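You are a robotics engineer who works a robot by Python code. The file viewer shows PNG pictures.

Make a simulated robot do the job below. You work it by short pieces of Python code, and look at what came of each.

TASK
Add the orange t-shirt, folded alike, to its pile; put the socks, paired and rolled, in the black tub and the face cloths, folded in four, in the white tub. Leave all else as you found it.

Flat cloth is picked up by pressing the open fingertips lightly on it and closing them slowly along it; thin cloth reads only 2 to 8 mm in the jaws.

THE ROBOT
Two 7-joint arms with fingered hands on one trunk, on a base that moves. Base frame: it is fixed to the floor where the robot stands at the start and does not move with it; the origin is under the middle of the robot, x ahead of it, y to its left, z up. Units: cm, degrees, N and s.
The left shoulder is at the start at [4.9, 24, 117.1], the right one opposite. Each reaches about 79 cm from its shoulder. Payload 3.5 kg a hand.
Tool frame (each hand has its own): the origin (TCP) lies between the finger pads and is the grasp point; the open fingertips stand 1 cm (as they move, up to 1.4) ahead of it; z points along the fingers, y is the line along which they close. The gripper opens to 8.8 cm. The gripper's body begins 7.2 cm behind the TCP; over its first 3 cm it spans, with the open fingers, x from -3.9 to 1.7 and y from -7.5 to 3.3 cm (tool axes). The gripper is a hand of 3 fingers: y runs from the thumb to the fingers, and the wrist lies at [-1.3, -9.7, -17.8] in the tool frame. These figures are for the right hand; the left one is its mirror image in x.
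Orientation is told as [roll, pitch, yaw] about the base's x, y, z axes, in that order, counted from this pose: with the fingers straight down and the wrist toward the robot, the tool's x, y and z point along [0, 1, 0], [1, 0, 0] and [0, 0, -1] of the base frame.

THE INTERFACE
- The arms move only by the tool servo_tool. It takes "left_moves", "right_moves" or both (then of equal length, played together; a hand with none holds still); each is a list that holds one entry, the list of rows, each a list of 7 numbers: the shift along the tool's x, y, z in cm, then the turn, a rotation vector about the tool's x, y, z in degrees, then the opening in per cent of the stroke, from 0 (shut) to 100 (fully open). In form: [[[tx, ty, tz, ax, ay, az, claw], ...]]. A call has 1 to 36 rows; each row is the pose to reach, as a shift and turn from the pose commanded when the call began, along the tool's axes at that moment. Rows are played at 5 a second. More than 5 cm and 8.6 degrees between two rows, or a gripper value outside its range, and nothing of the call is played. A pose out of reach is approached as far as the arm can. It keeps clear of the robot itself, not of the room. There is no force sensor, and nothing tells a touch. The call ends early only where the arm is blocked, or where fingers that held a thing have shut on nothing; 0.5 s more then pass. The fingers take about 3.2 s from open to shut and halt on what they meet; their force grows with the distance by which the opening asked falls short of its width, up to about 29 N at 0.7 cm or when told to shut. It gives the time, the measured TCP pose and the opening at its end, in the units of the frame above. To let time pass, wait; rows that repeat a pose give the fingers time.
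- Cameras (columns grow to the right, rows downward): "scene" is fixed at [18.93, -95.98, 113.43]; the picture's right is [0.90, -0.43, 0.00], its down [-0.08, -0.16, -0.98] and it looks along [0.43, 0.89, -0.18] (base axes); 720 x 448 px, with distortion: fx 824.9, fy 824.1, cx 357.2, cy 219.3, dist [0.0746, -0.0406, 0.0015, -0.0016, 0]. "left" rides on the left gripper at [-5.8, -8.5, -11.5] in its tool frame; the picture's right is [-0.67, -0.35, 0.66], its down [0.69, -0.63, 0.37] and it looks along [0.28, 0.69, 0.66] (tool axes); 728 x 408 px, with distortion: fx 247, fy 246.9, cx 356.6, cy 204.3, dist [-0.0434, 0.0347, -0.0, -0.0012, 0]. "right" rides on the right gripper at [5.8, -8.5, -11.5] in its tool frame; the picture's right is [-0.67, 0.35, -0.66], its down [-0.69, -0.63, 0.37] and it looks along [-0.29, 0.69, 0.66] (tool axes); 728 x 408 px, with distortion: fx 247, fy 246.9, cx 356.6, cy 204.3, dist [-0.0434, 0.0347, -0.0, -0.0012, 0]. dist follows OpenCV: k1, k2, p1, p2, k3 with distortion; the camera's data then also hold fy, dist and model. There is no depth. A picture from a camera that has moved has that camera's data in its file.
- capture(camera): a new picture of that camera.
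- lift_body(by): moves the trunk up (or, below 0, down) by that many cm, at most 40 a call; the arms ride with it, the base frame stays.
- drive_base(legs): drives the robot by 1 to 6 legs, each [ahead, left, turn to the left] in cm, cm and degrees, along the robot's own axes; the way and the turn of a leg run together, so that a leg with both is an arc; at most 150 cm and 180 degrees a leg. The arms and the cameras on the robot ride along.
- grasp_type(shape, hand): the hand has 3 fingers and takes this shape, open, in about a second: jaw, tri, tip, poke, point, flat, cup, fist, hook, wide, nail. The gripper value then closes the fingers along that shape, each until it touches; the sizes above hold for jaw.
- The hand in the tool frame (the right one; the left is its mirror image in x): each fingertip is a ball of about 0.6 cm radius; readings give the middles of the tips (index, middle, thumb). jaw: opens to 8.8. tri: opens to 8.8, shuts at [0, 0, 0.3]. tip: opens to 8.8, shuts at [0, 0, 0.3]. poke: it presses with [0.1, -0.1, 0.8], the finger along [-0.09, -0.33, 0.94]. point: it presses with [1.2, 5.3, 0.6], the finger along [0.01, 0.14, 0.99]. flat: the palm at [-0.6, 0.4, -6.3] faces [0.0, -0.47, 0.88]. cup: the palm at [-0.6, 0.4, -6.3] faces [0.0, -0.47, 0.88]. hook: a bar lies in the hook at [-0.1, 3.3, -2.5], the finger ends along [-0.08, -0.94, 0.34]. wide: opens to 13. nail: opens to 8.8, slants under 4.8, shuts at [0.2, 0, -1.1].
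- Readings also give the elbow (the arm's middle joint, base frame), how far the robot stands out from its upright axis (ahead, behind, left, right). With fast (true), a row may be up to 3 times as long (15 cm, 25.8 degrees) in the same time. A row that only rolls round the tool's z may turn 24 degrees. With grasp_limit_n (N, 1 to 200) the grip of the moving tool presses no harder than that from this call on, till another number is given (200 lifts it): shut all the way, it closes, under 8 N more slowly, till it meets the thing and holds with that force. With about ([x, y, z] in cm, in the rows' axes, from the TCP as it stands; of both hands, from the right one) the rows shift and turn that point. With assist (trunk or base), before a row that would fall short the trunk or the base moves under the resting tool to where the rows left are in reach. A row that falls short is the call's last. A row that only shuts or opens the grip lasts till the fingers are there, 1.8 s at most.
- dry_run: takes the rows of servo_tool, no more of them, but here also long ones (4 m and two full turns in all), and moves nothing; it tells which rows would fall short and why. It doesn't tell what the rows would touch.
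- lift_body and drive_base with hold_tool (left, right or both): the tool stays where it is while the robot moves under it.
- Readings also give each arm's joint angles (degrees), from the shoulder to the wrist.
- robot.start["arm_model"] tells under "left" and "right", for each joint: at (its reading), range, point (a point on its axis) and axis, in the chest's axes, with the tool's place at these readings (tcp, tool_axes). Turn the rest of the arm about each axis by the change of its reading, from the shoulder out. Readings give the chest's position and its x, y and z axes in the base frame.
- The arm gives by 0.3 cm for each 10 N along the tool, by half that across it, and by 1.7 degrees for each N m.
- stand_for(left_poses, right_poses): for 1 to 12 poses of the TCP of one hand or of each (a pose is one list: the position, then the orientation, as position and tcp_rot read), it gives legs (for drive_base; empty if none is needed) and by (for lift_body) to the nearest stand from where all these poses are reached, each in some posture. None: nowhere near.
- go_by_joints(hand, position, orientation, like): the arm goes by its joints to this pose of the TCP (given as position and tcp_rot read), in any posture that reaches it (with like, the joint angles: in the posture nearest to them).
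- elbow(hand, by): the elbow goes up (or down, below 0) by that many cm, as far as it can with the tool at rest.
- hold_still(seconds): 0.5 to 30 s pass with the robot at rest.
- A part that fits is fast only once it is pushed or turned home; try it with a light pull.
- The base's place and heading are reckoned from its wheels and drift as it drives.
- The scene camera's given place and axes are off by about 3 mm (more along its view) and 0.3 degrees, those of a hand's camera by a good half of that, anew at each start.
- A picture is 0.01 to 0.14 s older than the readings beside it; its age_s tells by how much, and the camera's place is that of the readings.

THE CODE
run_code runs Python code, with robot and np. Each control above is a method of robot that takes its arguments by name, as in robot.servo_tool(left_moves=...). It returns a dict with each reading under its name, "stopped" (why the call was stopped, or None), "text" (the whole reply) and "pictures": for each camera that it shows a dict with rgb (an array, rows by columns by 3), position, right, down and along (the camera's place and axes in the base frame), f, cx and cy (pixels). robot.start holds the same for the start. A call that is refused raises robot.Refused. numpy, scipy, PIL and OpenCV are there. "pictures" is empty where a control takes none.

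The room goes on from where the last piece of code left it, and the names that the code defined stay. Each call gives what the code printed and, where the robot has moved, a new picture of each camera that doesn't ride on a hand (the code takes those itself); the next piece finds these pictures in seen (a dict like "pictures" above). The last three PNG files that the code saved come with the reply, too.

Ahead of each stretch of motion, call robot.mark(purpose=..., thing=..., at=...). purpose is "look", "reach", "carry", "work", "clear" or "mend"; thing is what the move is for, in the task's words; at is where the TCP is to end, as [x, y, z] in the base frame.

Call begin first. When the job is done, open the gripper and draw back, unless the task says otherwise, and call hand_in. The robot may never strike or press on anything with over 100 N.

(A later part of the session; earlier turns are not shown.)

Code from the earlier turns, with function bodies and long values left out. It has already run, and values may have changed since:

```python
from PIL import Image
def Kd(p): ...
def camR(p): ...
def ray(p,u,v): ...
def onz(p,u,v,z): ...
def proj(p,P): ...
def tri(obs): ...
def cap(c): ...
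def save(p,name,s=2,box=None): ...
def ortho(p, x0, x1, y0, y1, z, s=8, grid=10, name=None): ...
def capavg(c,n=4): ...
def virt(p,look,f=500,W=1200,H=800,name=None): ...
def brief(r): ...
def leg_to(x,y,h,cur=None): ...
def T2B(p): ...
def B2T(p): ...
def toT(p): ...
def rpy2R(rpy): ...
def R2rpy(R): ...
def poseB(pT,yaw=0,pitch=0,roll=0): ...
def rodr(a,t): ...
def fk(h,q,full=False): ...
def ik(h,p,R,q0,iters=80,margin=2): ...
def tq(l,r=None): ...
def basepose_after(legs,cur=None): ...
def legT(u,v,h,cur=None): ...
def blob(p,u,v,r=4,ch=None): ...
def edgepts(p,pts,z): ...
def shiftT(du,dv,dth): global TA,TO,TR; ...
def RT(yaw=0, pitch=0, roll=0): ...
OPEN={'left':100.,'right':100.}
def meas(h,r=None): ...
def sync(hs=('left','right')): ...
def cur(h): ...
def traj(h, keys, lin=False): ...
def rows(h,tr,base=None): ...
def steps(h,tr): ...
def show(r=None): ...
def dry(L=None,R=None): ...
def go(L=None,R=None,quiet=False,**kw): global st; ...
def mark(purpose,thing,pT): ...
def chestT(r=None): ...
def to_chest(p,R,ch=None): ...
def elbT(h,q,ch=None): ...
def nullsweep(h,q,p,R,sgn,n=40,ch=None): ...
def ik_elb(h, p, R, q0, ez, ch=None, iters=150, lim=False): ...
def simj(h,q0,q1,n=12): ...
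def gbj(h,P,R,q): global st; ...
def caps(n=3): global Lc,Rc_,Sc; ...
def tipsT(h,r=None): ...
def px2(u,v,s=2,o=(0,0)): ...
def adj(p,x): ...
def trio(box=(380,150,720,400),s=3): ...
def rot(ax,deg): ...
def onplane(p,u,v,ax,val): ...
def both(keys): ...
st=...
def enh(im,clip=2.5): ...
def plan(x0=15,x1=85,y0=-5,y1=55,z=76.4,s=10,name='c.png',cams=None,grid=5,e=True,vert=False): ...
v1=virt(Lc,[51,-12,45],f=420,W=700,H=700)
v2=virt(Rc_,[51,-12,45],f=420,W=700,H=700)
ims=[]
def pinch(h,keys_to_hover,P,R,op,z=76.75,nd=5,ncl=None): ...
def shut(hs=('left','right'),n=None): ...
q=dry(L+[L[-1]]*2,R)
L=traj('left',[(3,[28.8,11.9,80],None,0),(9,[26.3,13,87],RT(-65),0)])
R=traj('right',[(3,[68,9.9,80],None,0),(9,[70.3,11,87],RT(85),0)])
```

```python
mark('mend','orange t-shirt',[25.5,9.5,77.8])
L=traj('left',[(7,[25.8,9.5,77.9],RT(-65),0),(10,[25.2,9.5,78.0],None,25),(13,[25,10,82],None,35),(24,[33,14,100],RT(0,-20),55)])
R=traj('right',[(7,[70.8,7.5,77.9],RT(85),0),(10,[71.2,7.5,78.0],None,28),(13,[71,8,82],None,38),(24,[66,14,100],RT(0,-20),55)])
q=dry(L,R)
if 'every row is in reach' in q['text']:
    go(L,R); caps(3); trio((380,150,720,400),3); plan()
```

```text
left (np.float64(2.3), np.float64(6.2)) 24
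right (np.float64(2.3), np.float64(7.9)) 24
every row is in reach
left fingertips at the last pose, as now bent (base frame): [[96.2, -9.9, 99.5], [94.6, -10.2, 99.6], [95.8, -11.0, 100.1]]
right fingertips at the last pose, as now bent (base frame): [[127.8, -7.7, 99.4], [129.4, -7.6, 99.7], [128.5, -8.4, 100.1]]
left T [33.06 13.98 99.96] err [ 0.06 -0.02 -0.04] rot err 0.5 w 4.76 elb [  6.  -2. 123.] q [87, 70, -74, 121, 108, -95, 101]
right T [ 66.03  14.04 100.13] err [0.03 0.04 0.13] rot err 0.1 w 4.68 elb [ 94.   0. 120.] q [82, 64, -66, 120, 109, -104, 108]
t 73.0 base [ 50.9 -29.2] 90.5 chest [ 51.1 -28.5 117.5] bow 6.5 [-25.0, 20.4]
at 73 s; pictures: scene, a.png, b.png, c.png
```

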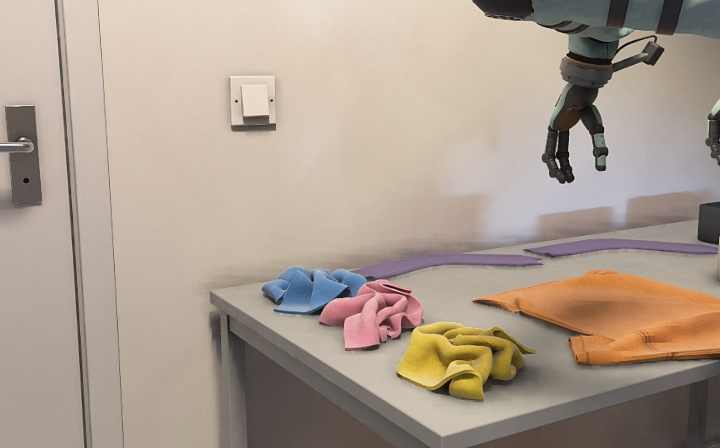

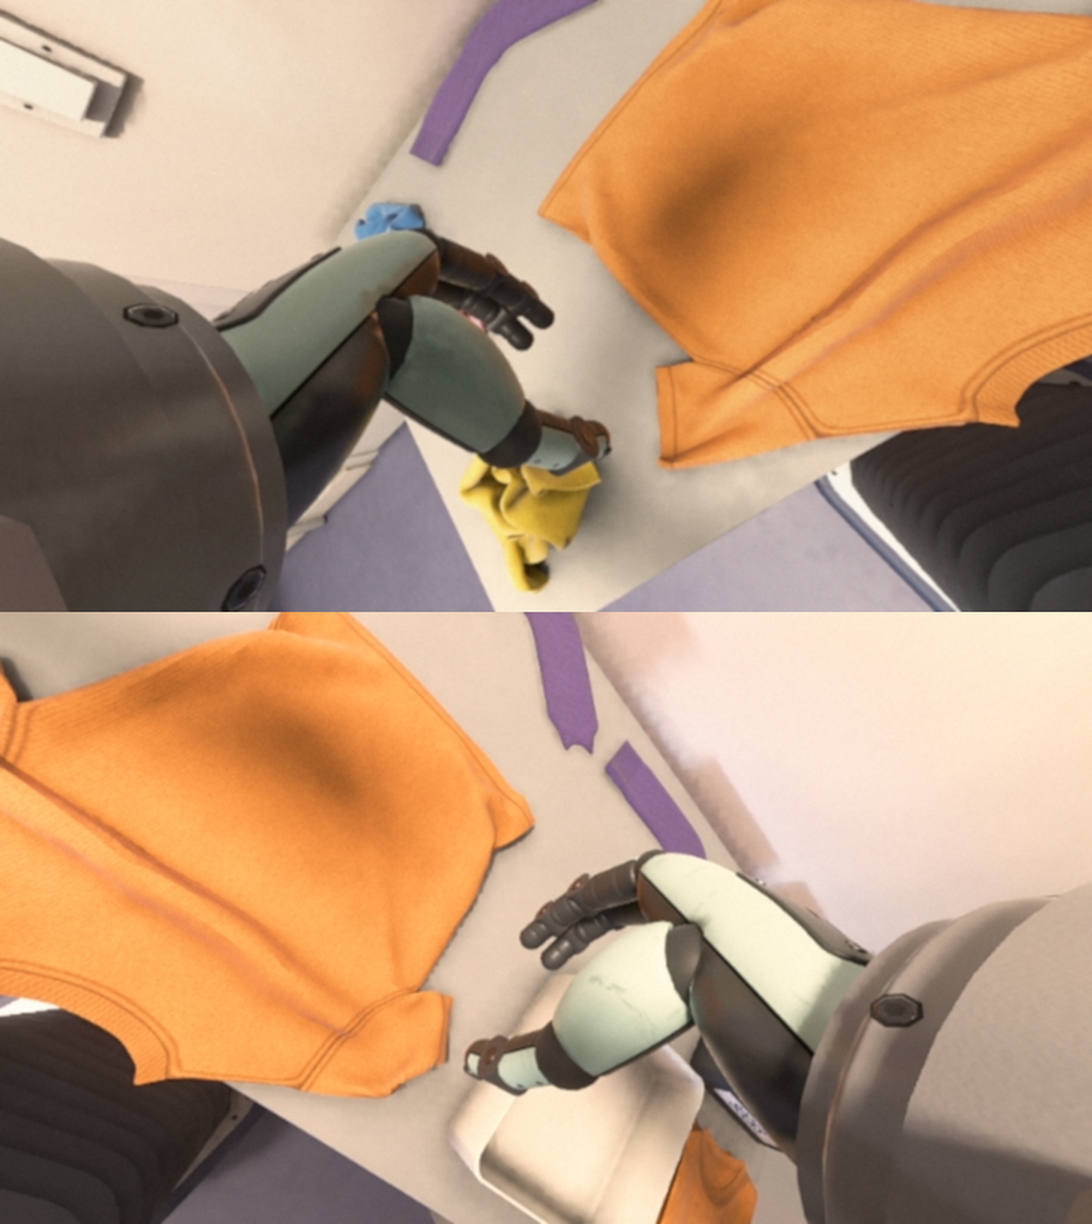

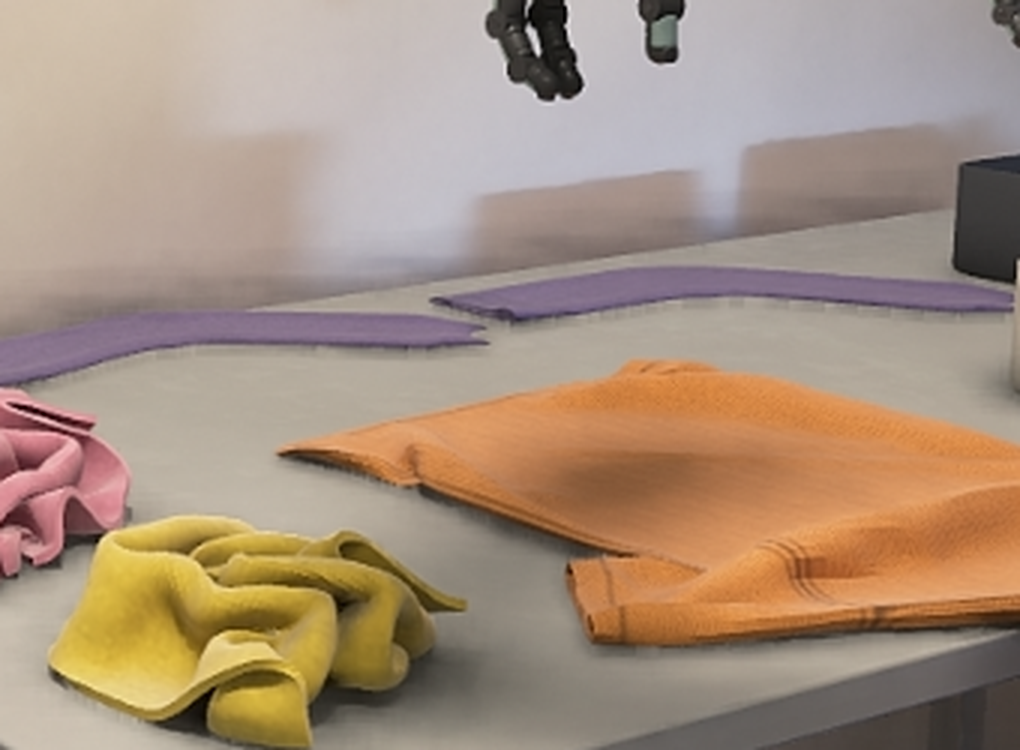

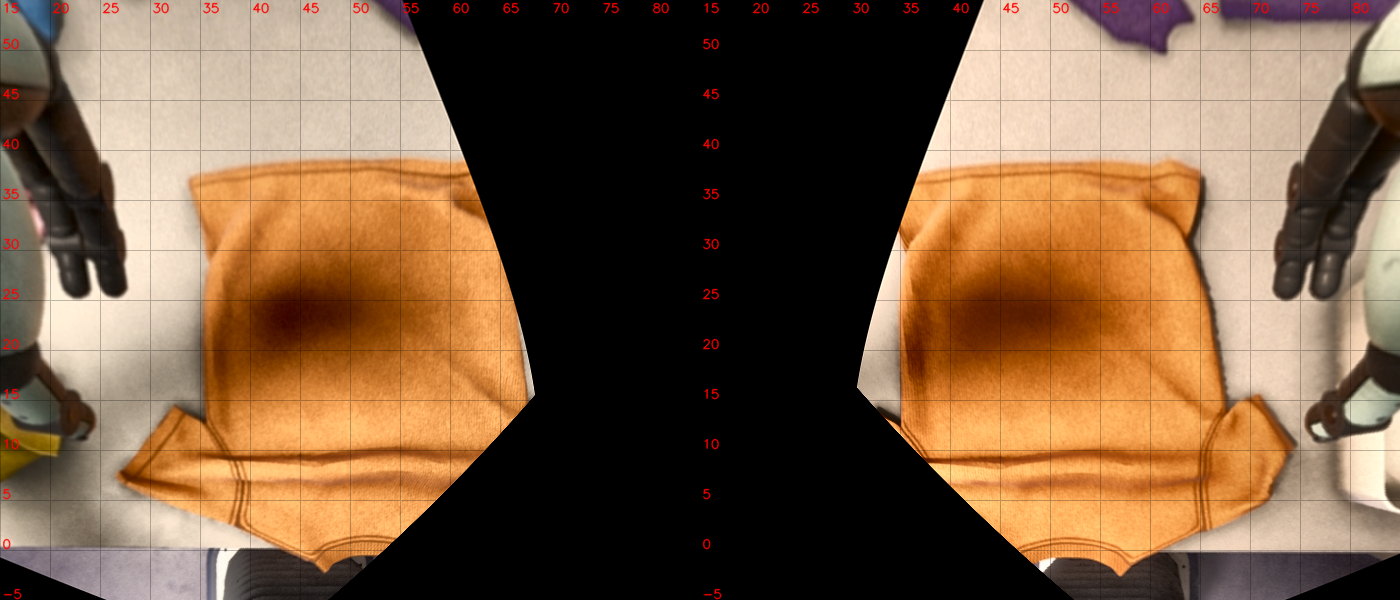

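```python
mark('reach','orange t-shirt',[35.6,35.3,77])
def lift(by,**kw):
    global st
    st=robot.lift_body(by=by,**kw); sync(); 
    if st['stopped']: print(st['text'])
def drive(u,v,h=90,**kw):
    global st
    st=robot.drive_base(legs=[legT(u,v,h)],**kw); sync()
    if st['stopped']: print(st['text'])
lift(-9); drive(50.5,-22.5,90.3); show()
L=traj('left',[(10,[35.2,34.5,85],RT(-80),42)]); R=traj('right',[(10,[64,35,85],RT(80),42)])
q=dry(L,R)
if 'every row is in reach' in q['text']:
    go(L,R); caps(2); trio(); plan(25,75,20,50,76.5,s=14)
```

```text
left T [32.88 20.94 91.01] err [0. 0. 0.] rot err 0.0 w 4.76 elb [  5.   7. 115.] q [98, 76, -77, 130, 110, -94, 106]
right T [65.87 20.84 91.14] err [0. 0. 0.] rot err 0.0 w 4.68 elb [ 95.   9. 115.] q [100, 71, -77, 129, 111, -96, 111]
t 76.2 base [ 50.7 -22.2] 90.3 chest [ 50.7 -18.1 107.9] bow 13.3 [-16.1, 29.4]
left (np.float64(1.5), np.float64(8.2)) 10
right (np.float64(1.6), np.float64(8.2)) 10
every row is in reach
left fingertips at the last pose, as now bent (base frame): [[99.4, 10.3, 84.8], [99.0, 11.6, 84.8], [93.3, 9.3, 84.9]]
right fingertips at the last pose, as now bent (base frame): [[122.1, 12.3, 84.7], [122.1, 13.8, 84.6], [128.0, 12.2, 84.7]]
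left T [35.25 34.49 85.1 ] err [ 0.05 -0.01  0.1 ] rot err 0.3 w 3.67 elb [  8.  11. 103.] q [73, 59, -55, 88, 125, -74, -23]
right T [63.97 35.01 85.01] err [-0.03  0.01  0.01] rot err 0.2 w 3.72 elb [ 92.  12. 102.] q [74, 55, -54, 86, 122, -74, -20]
t 79.5 base [ 50.7 -22.3] 90.3 chest [ 50.7 -18.1 107.9] bow 13.3 [-16.1, 29.4]
at 80 s; pictures: scene, a.png, b.png, c.png
```

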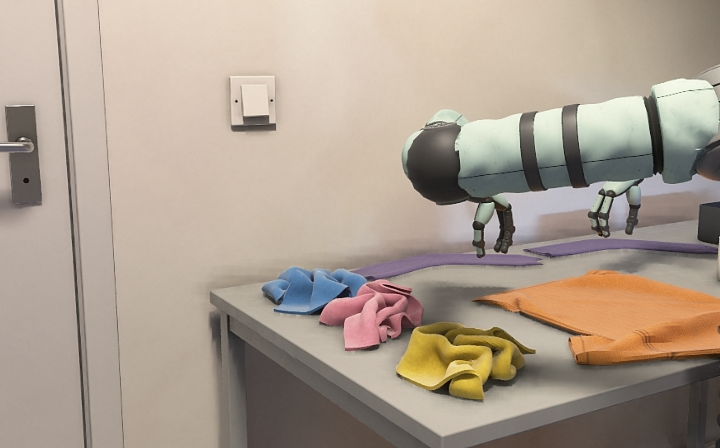

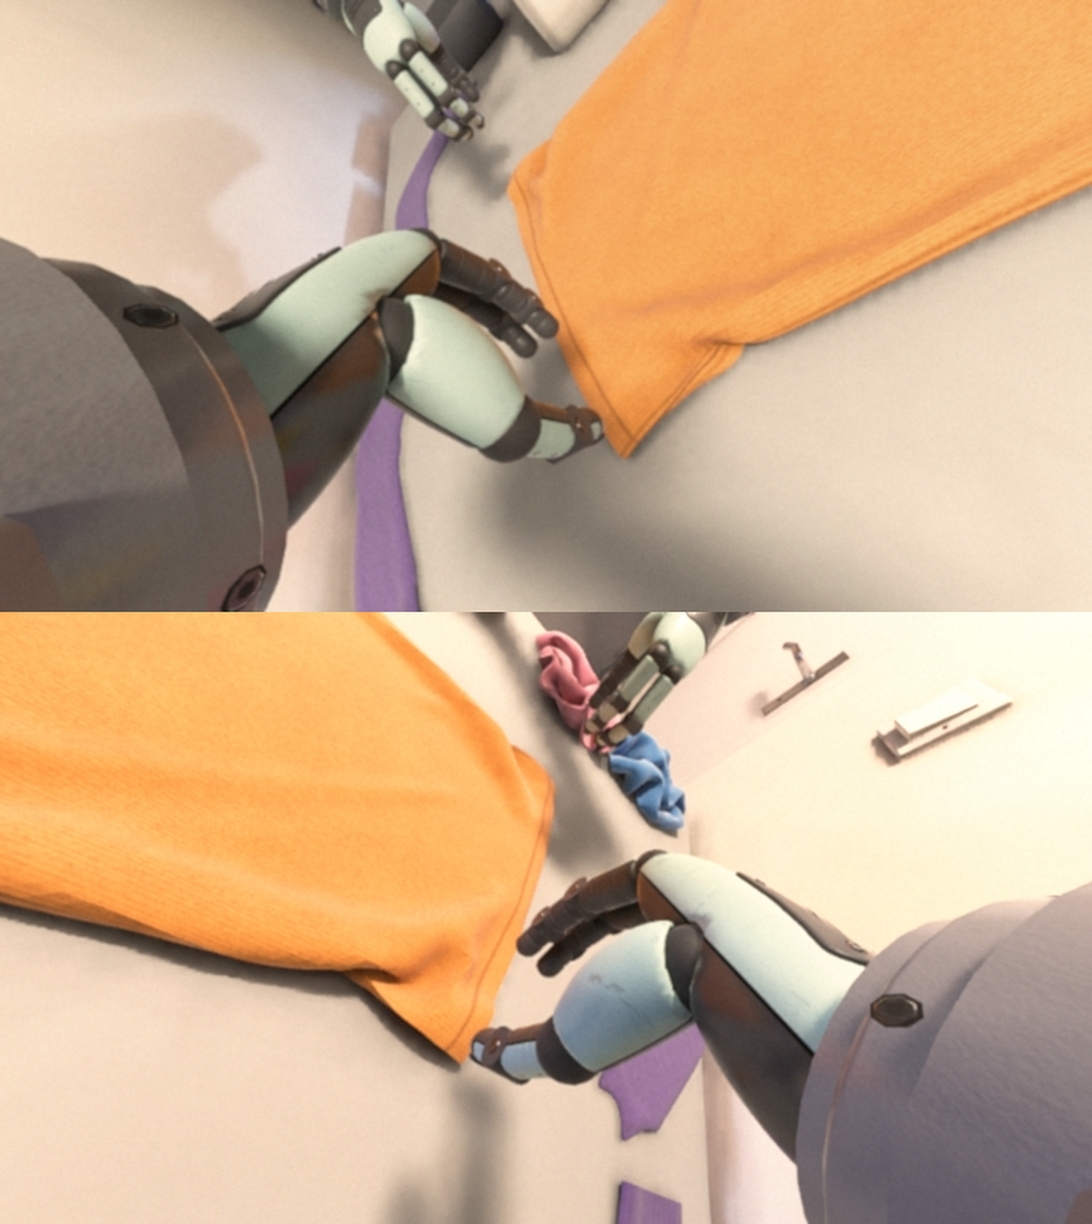

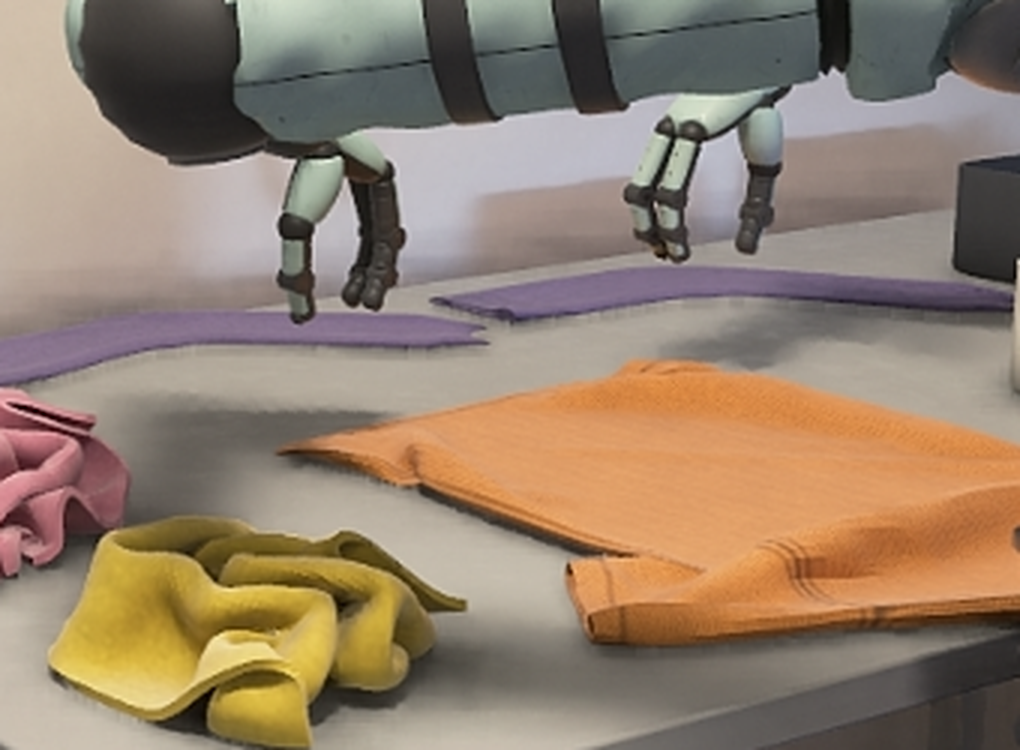

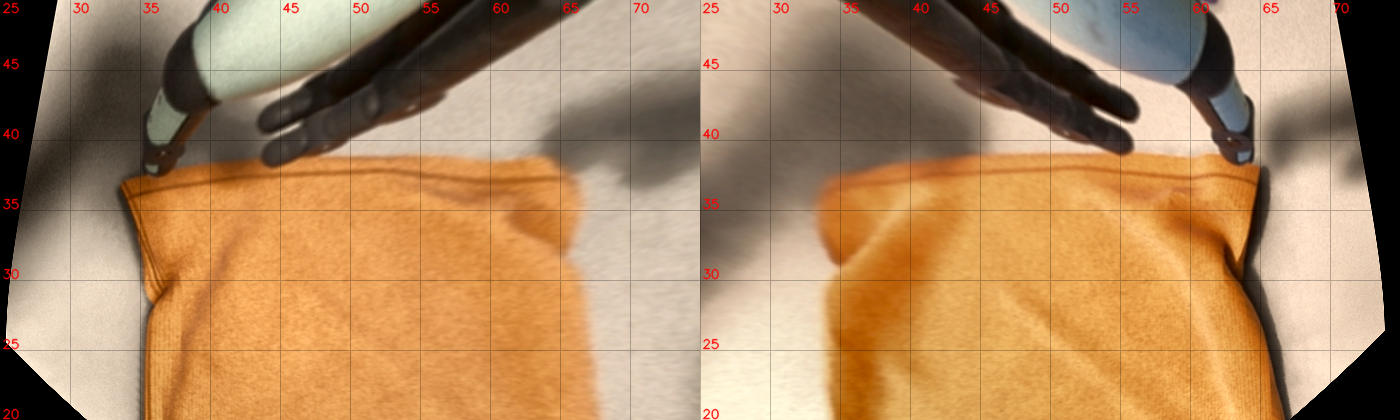

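```python
L=pinch('left',[],[35.4,35.0],RT(-80),42,z=76.8,nd=6); R=pinch('right',[],[63.6,35.7],RT(80),42,z=76.8,nd=6)
go(L,R); shut()
if min(st['left_grip_width'],st['right_grip_width'])>0.12:
    mark('work','orange t-shirt',[35.3,41,80])
    L=traj('left',[(3,[35.3,36,80],None,0),(9,[35.3,41.5,81.5],None,0)]); R=traj('right',[(3,[64.2,36.6,80],None,0),(9,[65.6,41.8,81.5],None,0)])
    q=dry(L,R)
    if 'every row is in reach' in q['text']: go(L,R)
caps(2); trio(); plan(15,85,-5,50,76.5,s=10)
```

```text
left T [35.39 34.97 77.1 ] err [-0.01 -0.03  0.3 ] rot err 0.5 w 3.67 elb [10. 10. 98.] q [66, 52, -56, 81, 119, -68, -31]
right T [63.53 35.71 77.1 ] err [-0.07  0.01  0.3 ] rot err 0.3 w 3.7 elb [90. 11. 98.] q [68, 48, -55, 78, 116, -69, -29]
t 81.1 base [ 50.7 -22.3] 90.3 chest [ 50.7 -18.2 107.9] bow 13.2 [-16.1, 29.4]
left T [35.52 35.03 77.06] err [0.12 0.03 0.26] rot err 0.4 w 0.56 elb [10. 10. 98.] q [66, 52, -56, 81, 119, -68, -31]
right T [63.46 35.72 77.04] err [-0.14  0.02  0.24] rot err 0.2 w 0.81 elb [90. 11. 98.] q [68, 48, -55, 78, 116, -69, -29]
t 83.3 base [ 50.7 -22.3] 90.3 chest [ 50.7 -18.2 107.9] bow 13.2 [-16.1, 29.4]
left (np.float64(1.3), np.float64(0.0)) 9
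right (np.float64(1.4), np.float64(0.0)) 9
every row is in reach
left fingertips at the last pose, as now bent (base frame): [[96.8, 16.7, 81.3], [96.3, 18.0, 81.5], [95.8, 17.0, 81.7]]
right fingertips at the last pose, as now bent (base frame): [[125.3, 19.0, 81.3], [125.4, 20.4, 81.3], [126.0, 19.4, 81.7]]
left T [35.43 41.61 81.51] err [0.13 0.11 0.01] rot err 0.3 w 0.34 elb [ 15.  14. 101.] q [77, 44, -54, 60, 127, -80, -36]
right T [65.55 41.85 81.45] err [-0.05  0.05 -0.05] rot err 0.3 w 0.59 elb [ 86.  14. 100.] q [77, 43, -52, 58, 126, -81, -35]
t 85.5 base [ 50.7 -22.3] 90.3 chest [ 50.7 -17.9 107.9] bow 13.4 [-16.1, 29.4]
at 86 s; pictures: scene, a.png, b.png, c.png
```

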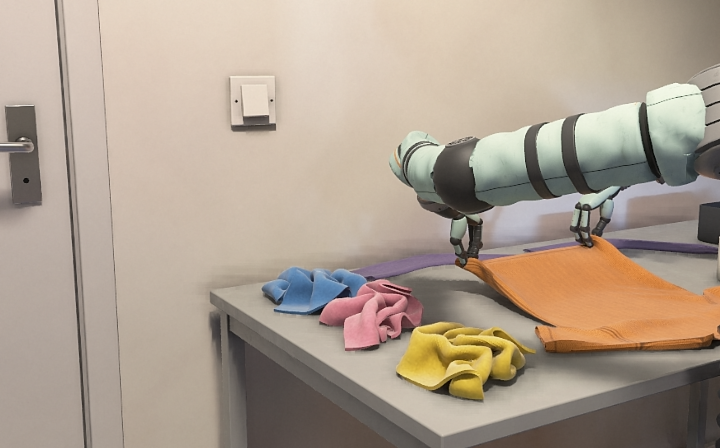

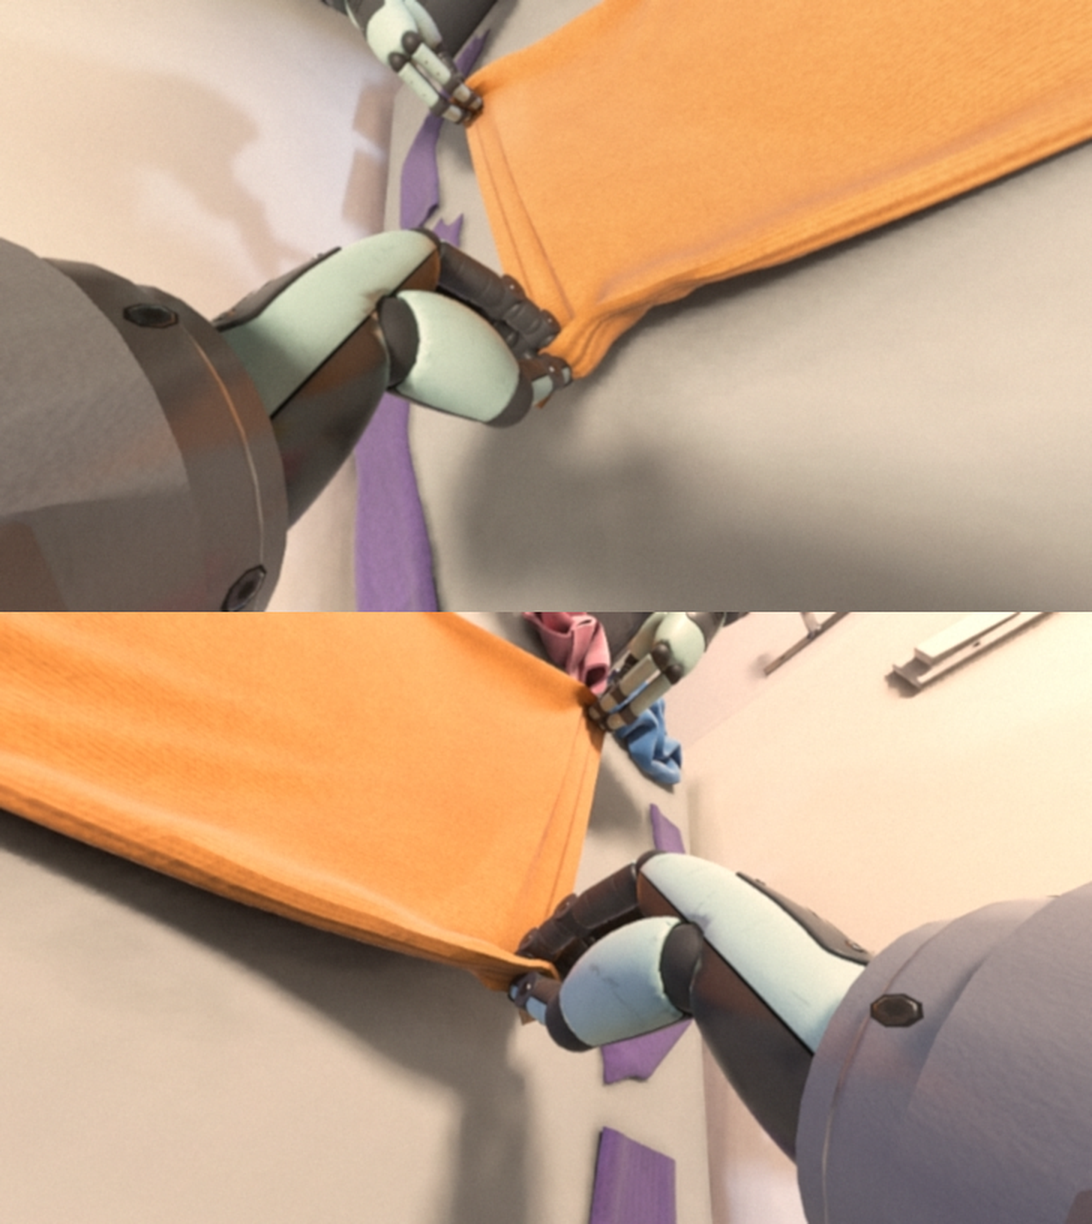

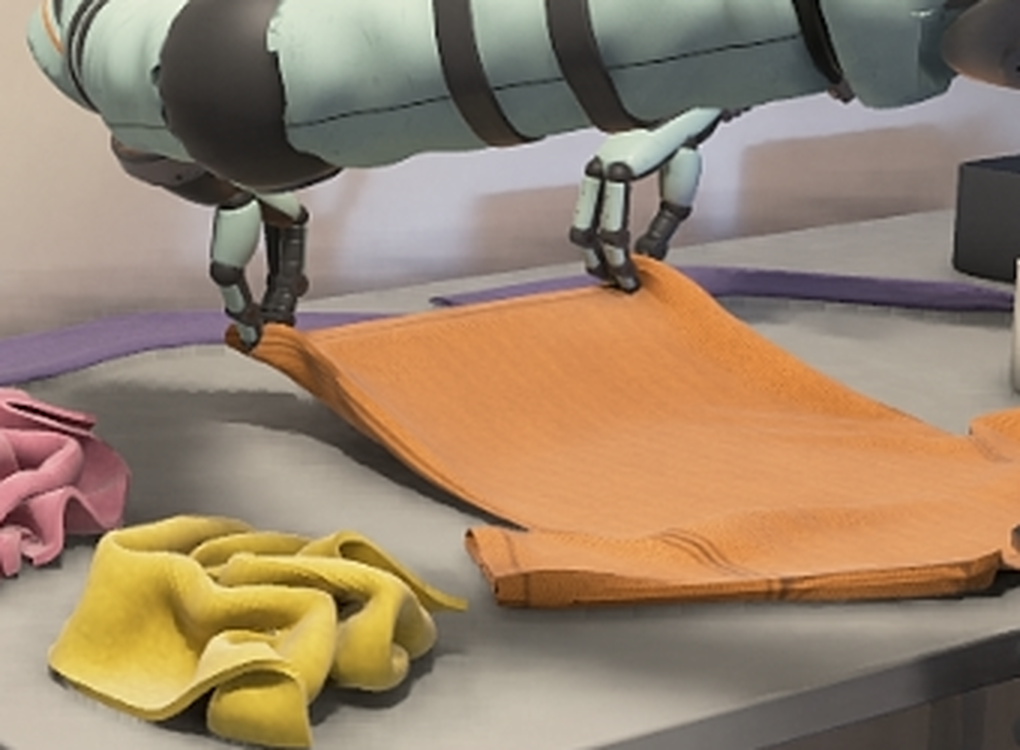

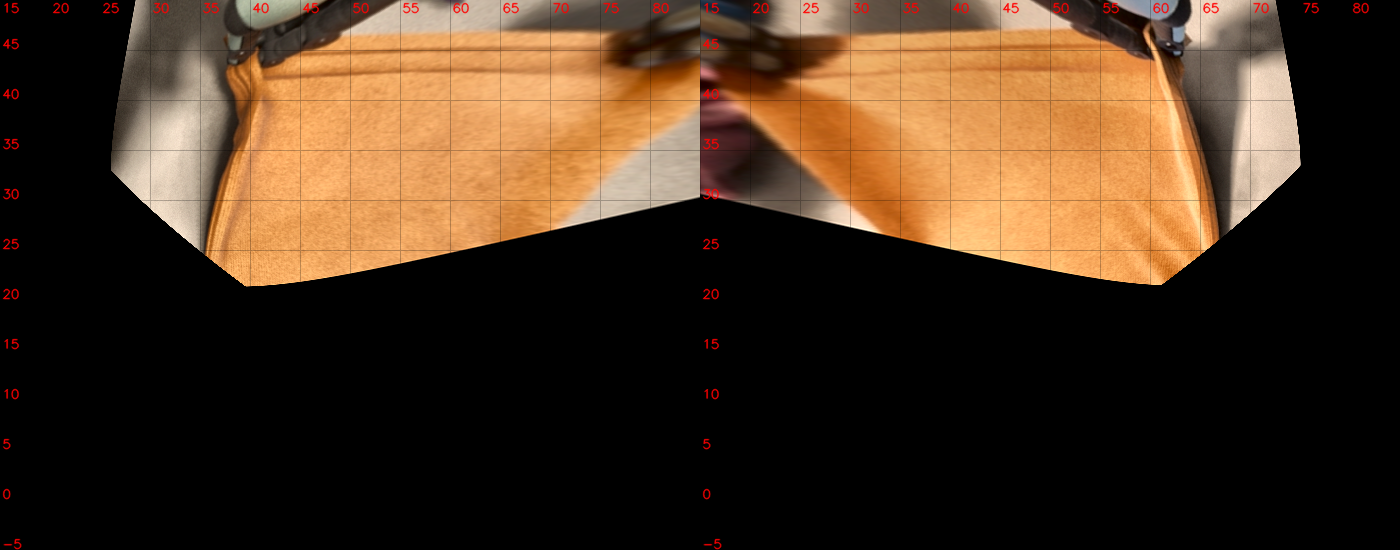

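```python
L=traj('left',[(4,[36,42.6,77.5],None,0)]); R=traj('right',[(4,[65.6,42.8,77.6],None,0),(7,[66,42.8,77.8],None,25),(10,[66,41.5,82],None,35),(22,[56,18,97],RT(45,-15),42)])
q=dry(L+[L[-1]]*18,R)
if 'every row is in reach' in q['text']:
    mark('reach','orange t-shirt',[31,16,77])
    go(L,R); caps(3); trio(); plan(15,85,-5,50,76.5,s=10)
```

```text
left (np.float64(1.1), np.float64(0.0)) 22
right (np.float64(3.6), np.float64(3.2)) 22
every row is in reach
left fingertips at the last pose, as now bent (base frame): [[97.4, 17.8, 77.3], [97.0, 19.0, 77.4], [96.5, 18.0, 77.6]]
right fingertips at the last pose, as now bent (base frame): [[117.3, -4.9, 96.5], [118.3, -3.8, 96.6], [118.1, -5.0, 97.1]]
left T [35.99 42.63 77.54] err [-0.01  0.03  0.04] rot err 0.3 w 0.34 elb [17. 15. 99.] q [76, 38, -53, 50, 125, -78, -43]
right T [55.98 17.95 97.01] err [-0.02 -0.05  0.01] rot err 0.4 w 3.7 elb [ 89.  13. 117.] q [108, 59, -71, 127, 115, -88, 75]
t 90.8 base [ 50.7 -22.3] 90.3 chest [ 50.7 -18.1 107.9] bow 13.2 [-16.1, 29.4]
at 91 s; pictures: scene, a.png, b.png, c.png
```

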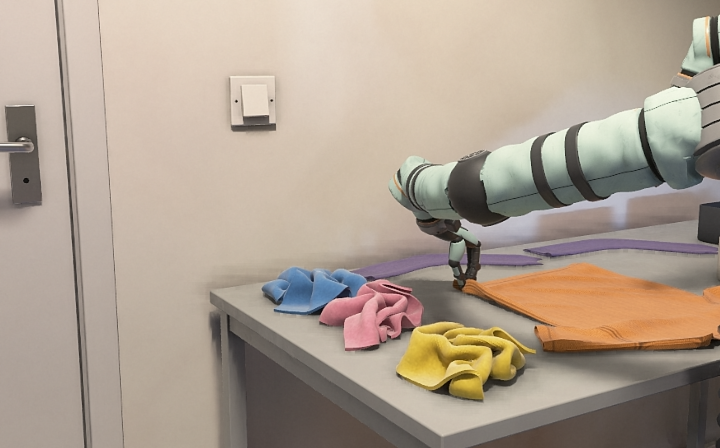

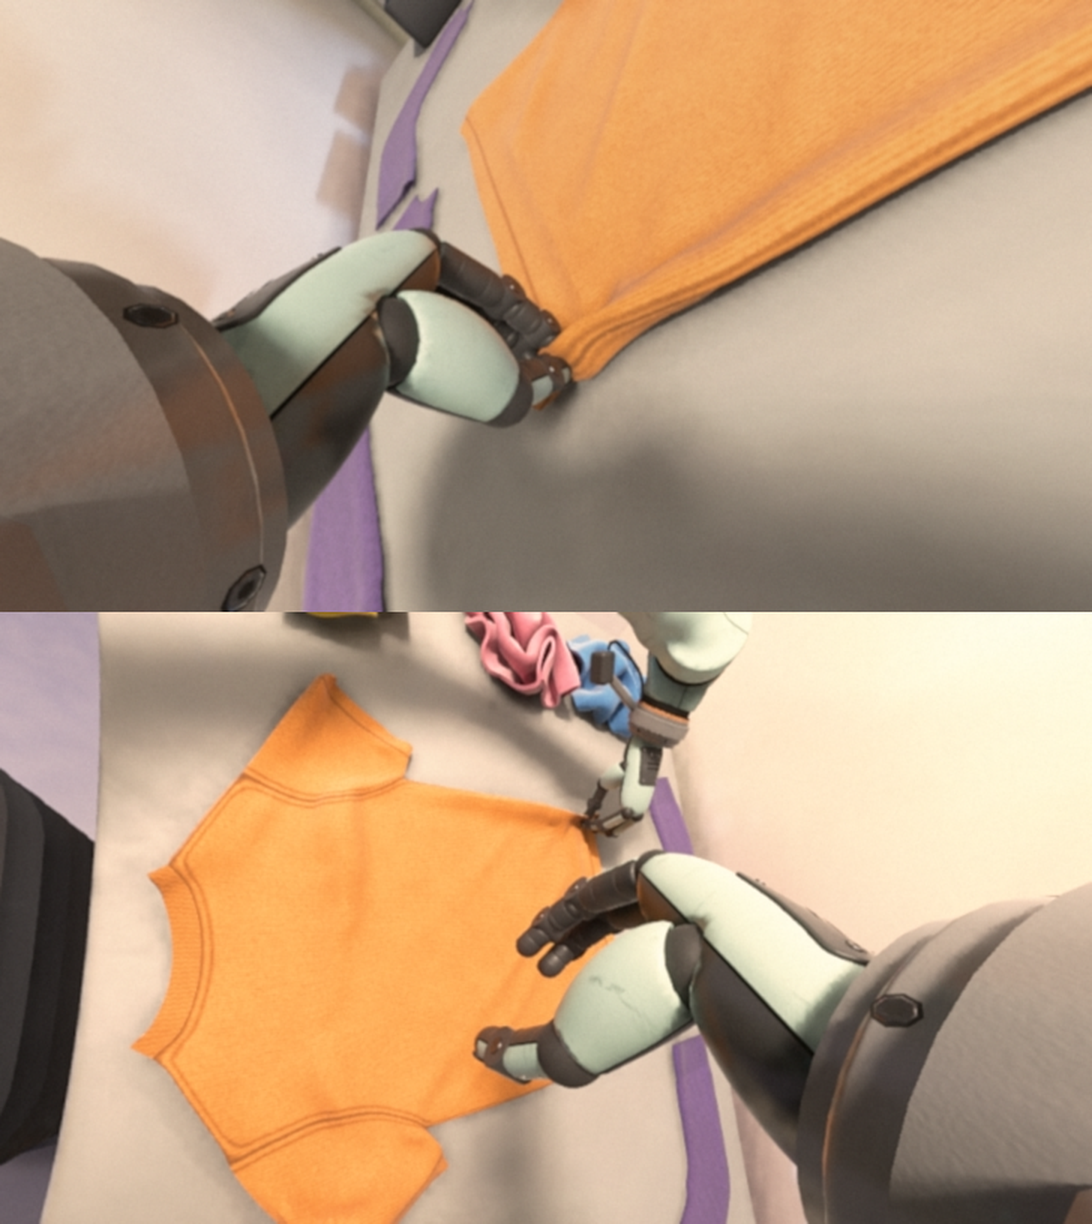

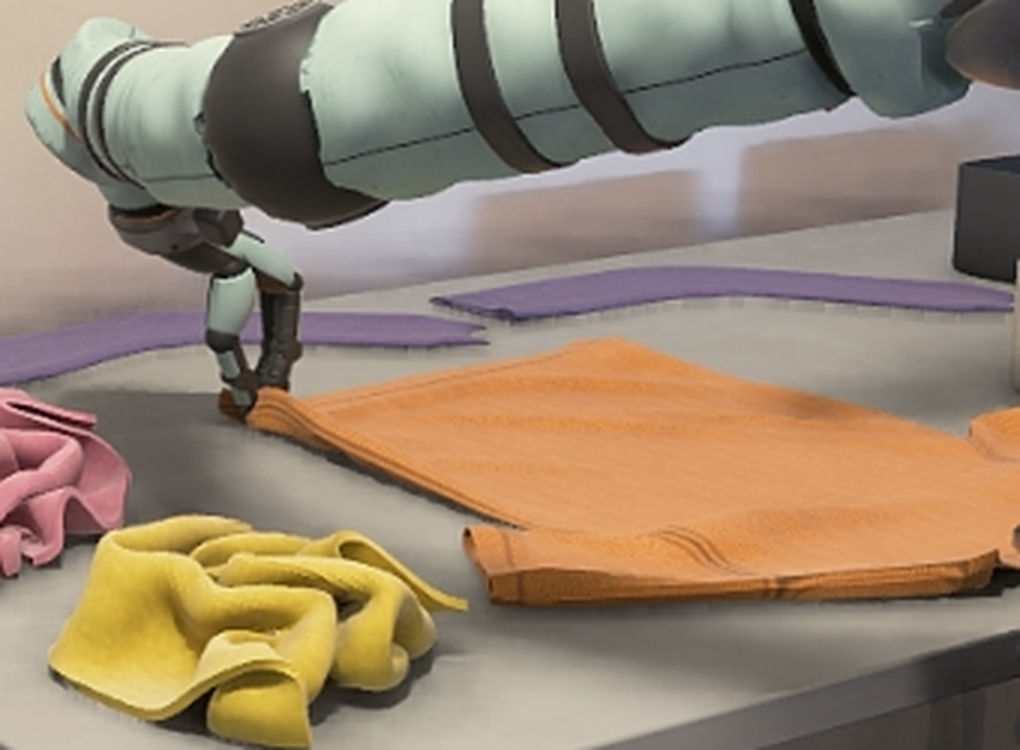

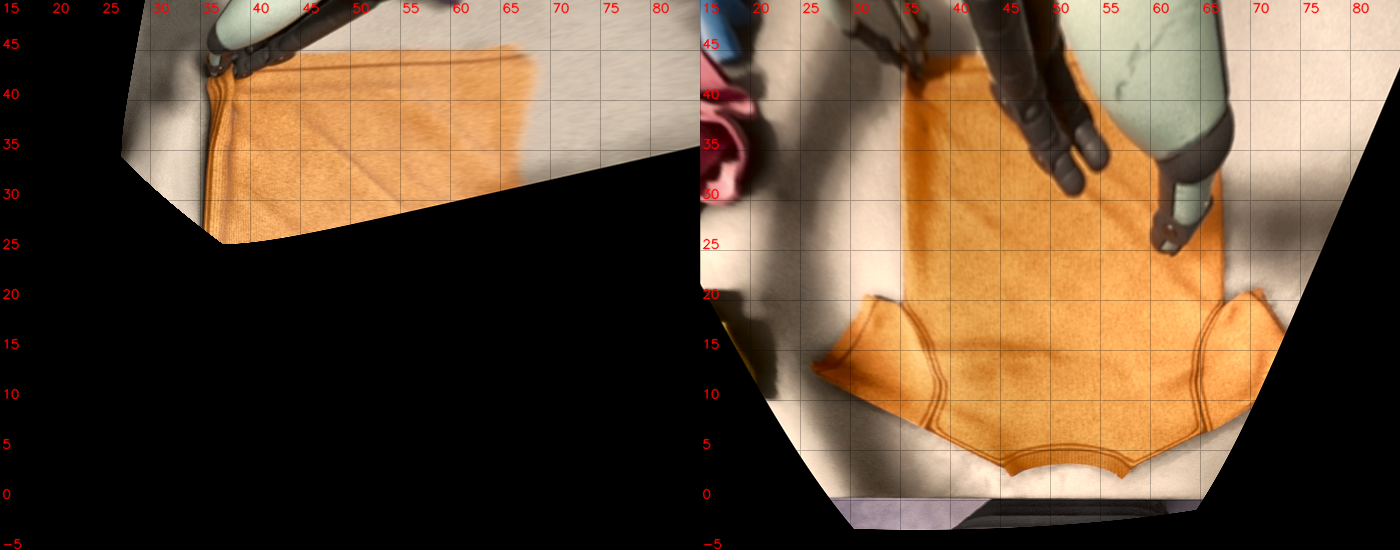

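```python
def ydir(R): 
    d=R[:,1].copy(); d[2]=0; return d/np.linalg.norm(d)
def shut2(spec,n=6):
    # spec: hand -> +1 keep fingers still, -1 keep thumb still, 0 symmetric
    trs={}
    for h,s in spec.items():
        p,R=cur(h); trs[h]=traj(h,[(n,p+s*ydir(R)*max(0,OPEN[h]*0.088-0.6)/2,None,0),(n+1,None,None,0)],lin=True)
    return go(trs.get('left'),trs.get('right'))
R=pinch('right',[(10,[30.5,14.3,84],RT(56),42)],[28.8,14.1],RT(56),42,z=76.8,nd=6)
q=dry(None,R)
if 'every row is in reach' in q['text']:
    go(None,R); shut2({'right':-1}); caps(1); trio()
```

```text
right (np.float64(4.2), np.float64(1.9)) 16
every row is in reach
right fingertips at the last pose, as now bent (base frame): [[89.0, -10.0, 76.5], [89.7, -8.7, 76.5], [93.4, -12.0, 76.6]]
left T [35.98 42.6  77.55] err [-0.02  0.    0.05] rot err 0.3 w 0.34 elb [17. 15. 99.] q [76, 38, -53, 50, 125, -78, -43]
right T [28.69 14.05 76.97] err [-0.11 -0.05  0.17] rot err 0.4 w 3.75 elb [ 65.  15. 101.] q [93, 5, -87, 92, 62, -70, 84]
t 94.4 base [ 50.7 -22.3] 90.3 chest [ 50.6 -18.1 108. ] bow 13.2 [-16.1, 29.4]
left T [35.96 42.61 77.55] err [-0.04  0.01  0.05] rot err 0.3 w 0.34 elb [17. 15. 99.] q [76, 38, -53, 50, 125, -78, -43]
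right T [29.95 13.27 77.08] err [-0.13  0.03  0.28] rot err 0.1 w 0.0 elb [ 66.  16. 101.] q [92, 7, -88, 97, 60, -72, 87]
t 96.3 base [ 50.7 -22.3] 90.3 chest [ 50.6 -18.2 108. ] bow 13.2 [-16.1, 29.4]
at 96 s; pictures: scene, a.png, b.png
```

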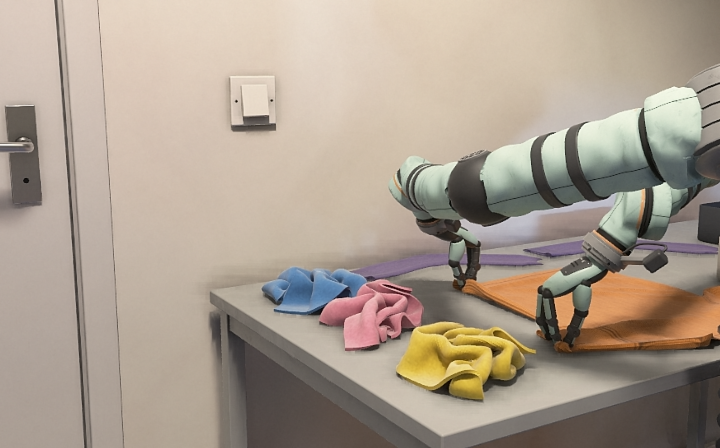

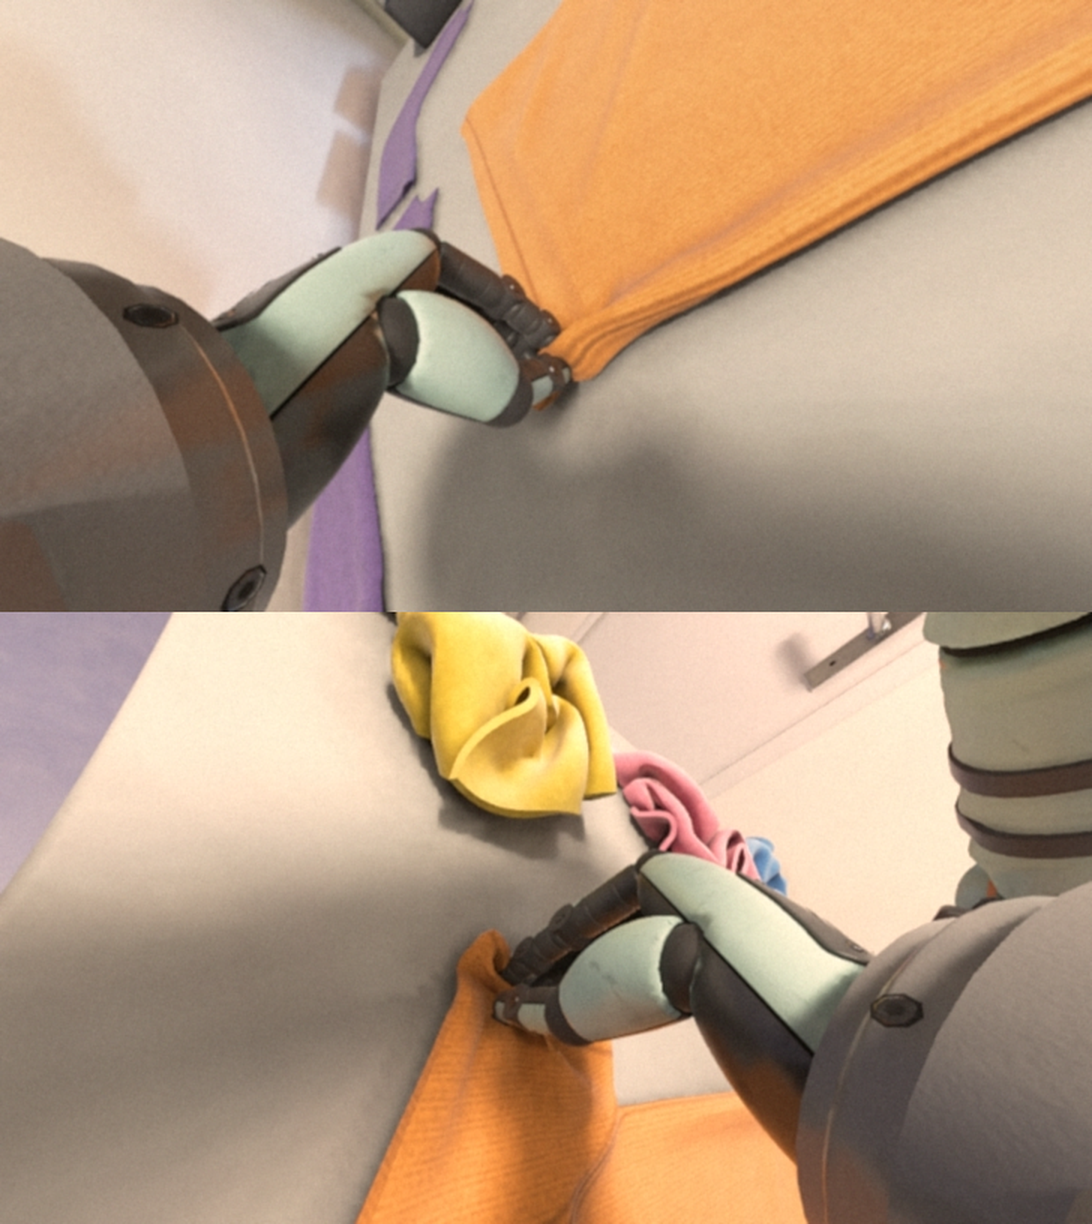

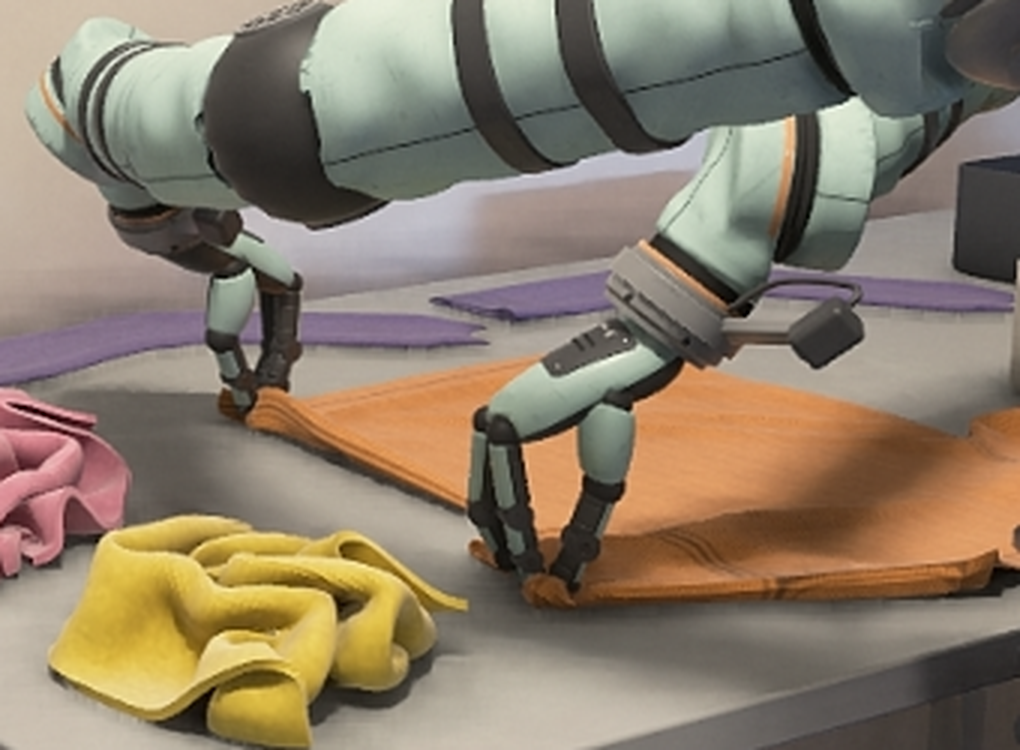

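```python
mark('work','orange t-shirt',[54.9,13.5,78.6])
L=traj('left',[(4,[36.8,42.6,80.0],None,0)]); R=traj('right',[(4,[31.6,13.4,82],RT(60),0)])
go(L,R); caps(1); trio()
```

```text
left T [36.79 42.64 80.1 ] err [-0.01  0.04  0.1 ] rot err 0.3 w 0.34 elb [ 17.  15. 101.] q [78, 40, -56, 54, 127, -78, -39]
right T [31.55 13.42 81.92] err [-0.05  0.02 -0.08] rot err 0.2 w 0.0 elb [ 68.  17. 104.] q [97, 13, -84, 104, 68, -73, 83]
t 98.2 base [ 50.7 -22.3] 90.3 chest [ 50.6 -18.1 107.9] bow 13.3 [-16.1, 29.4]
at 98 s; pictures: scene, a.png, b.png
```

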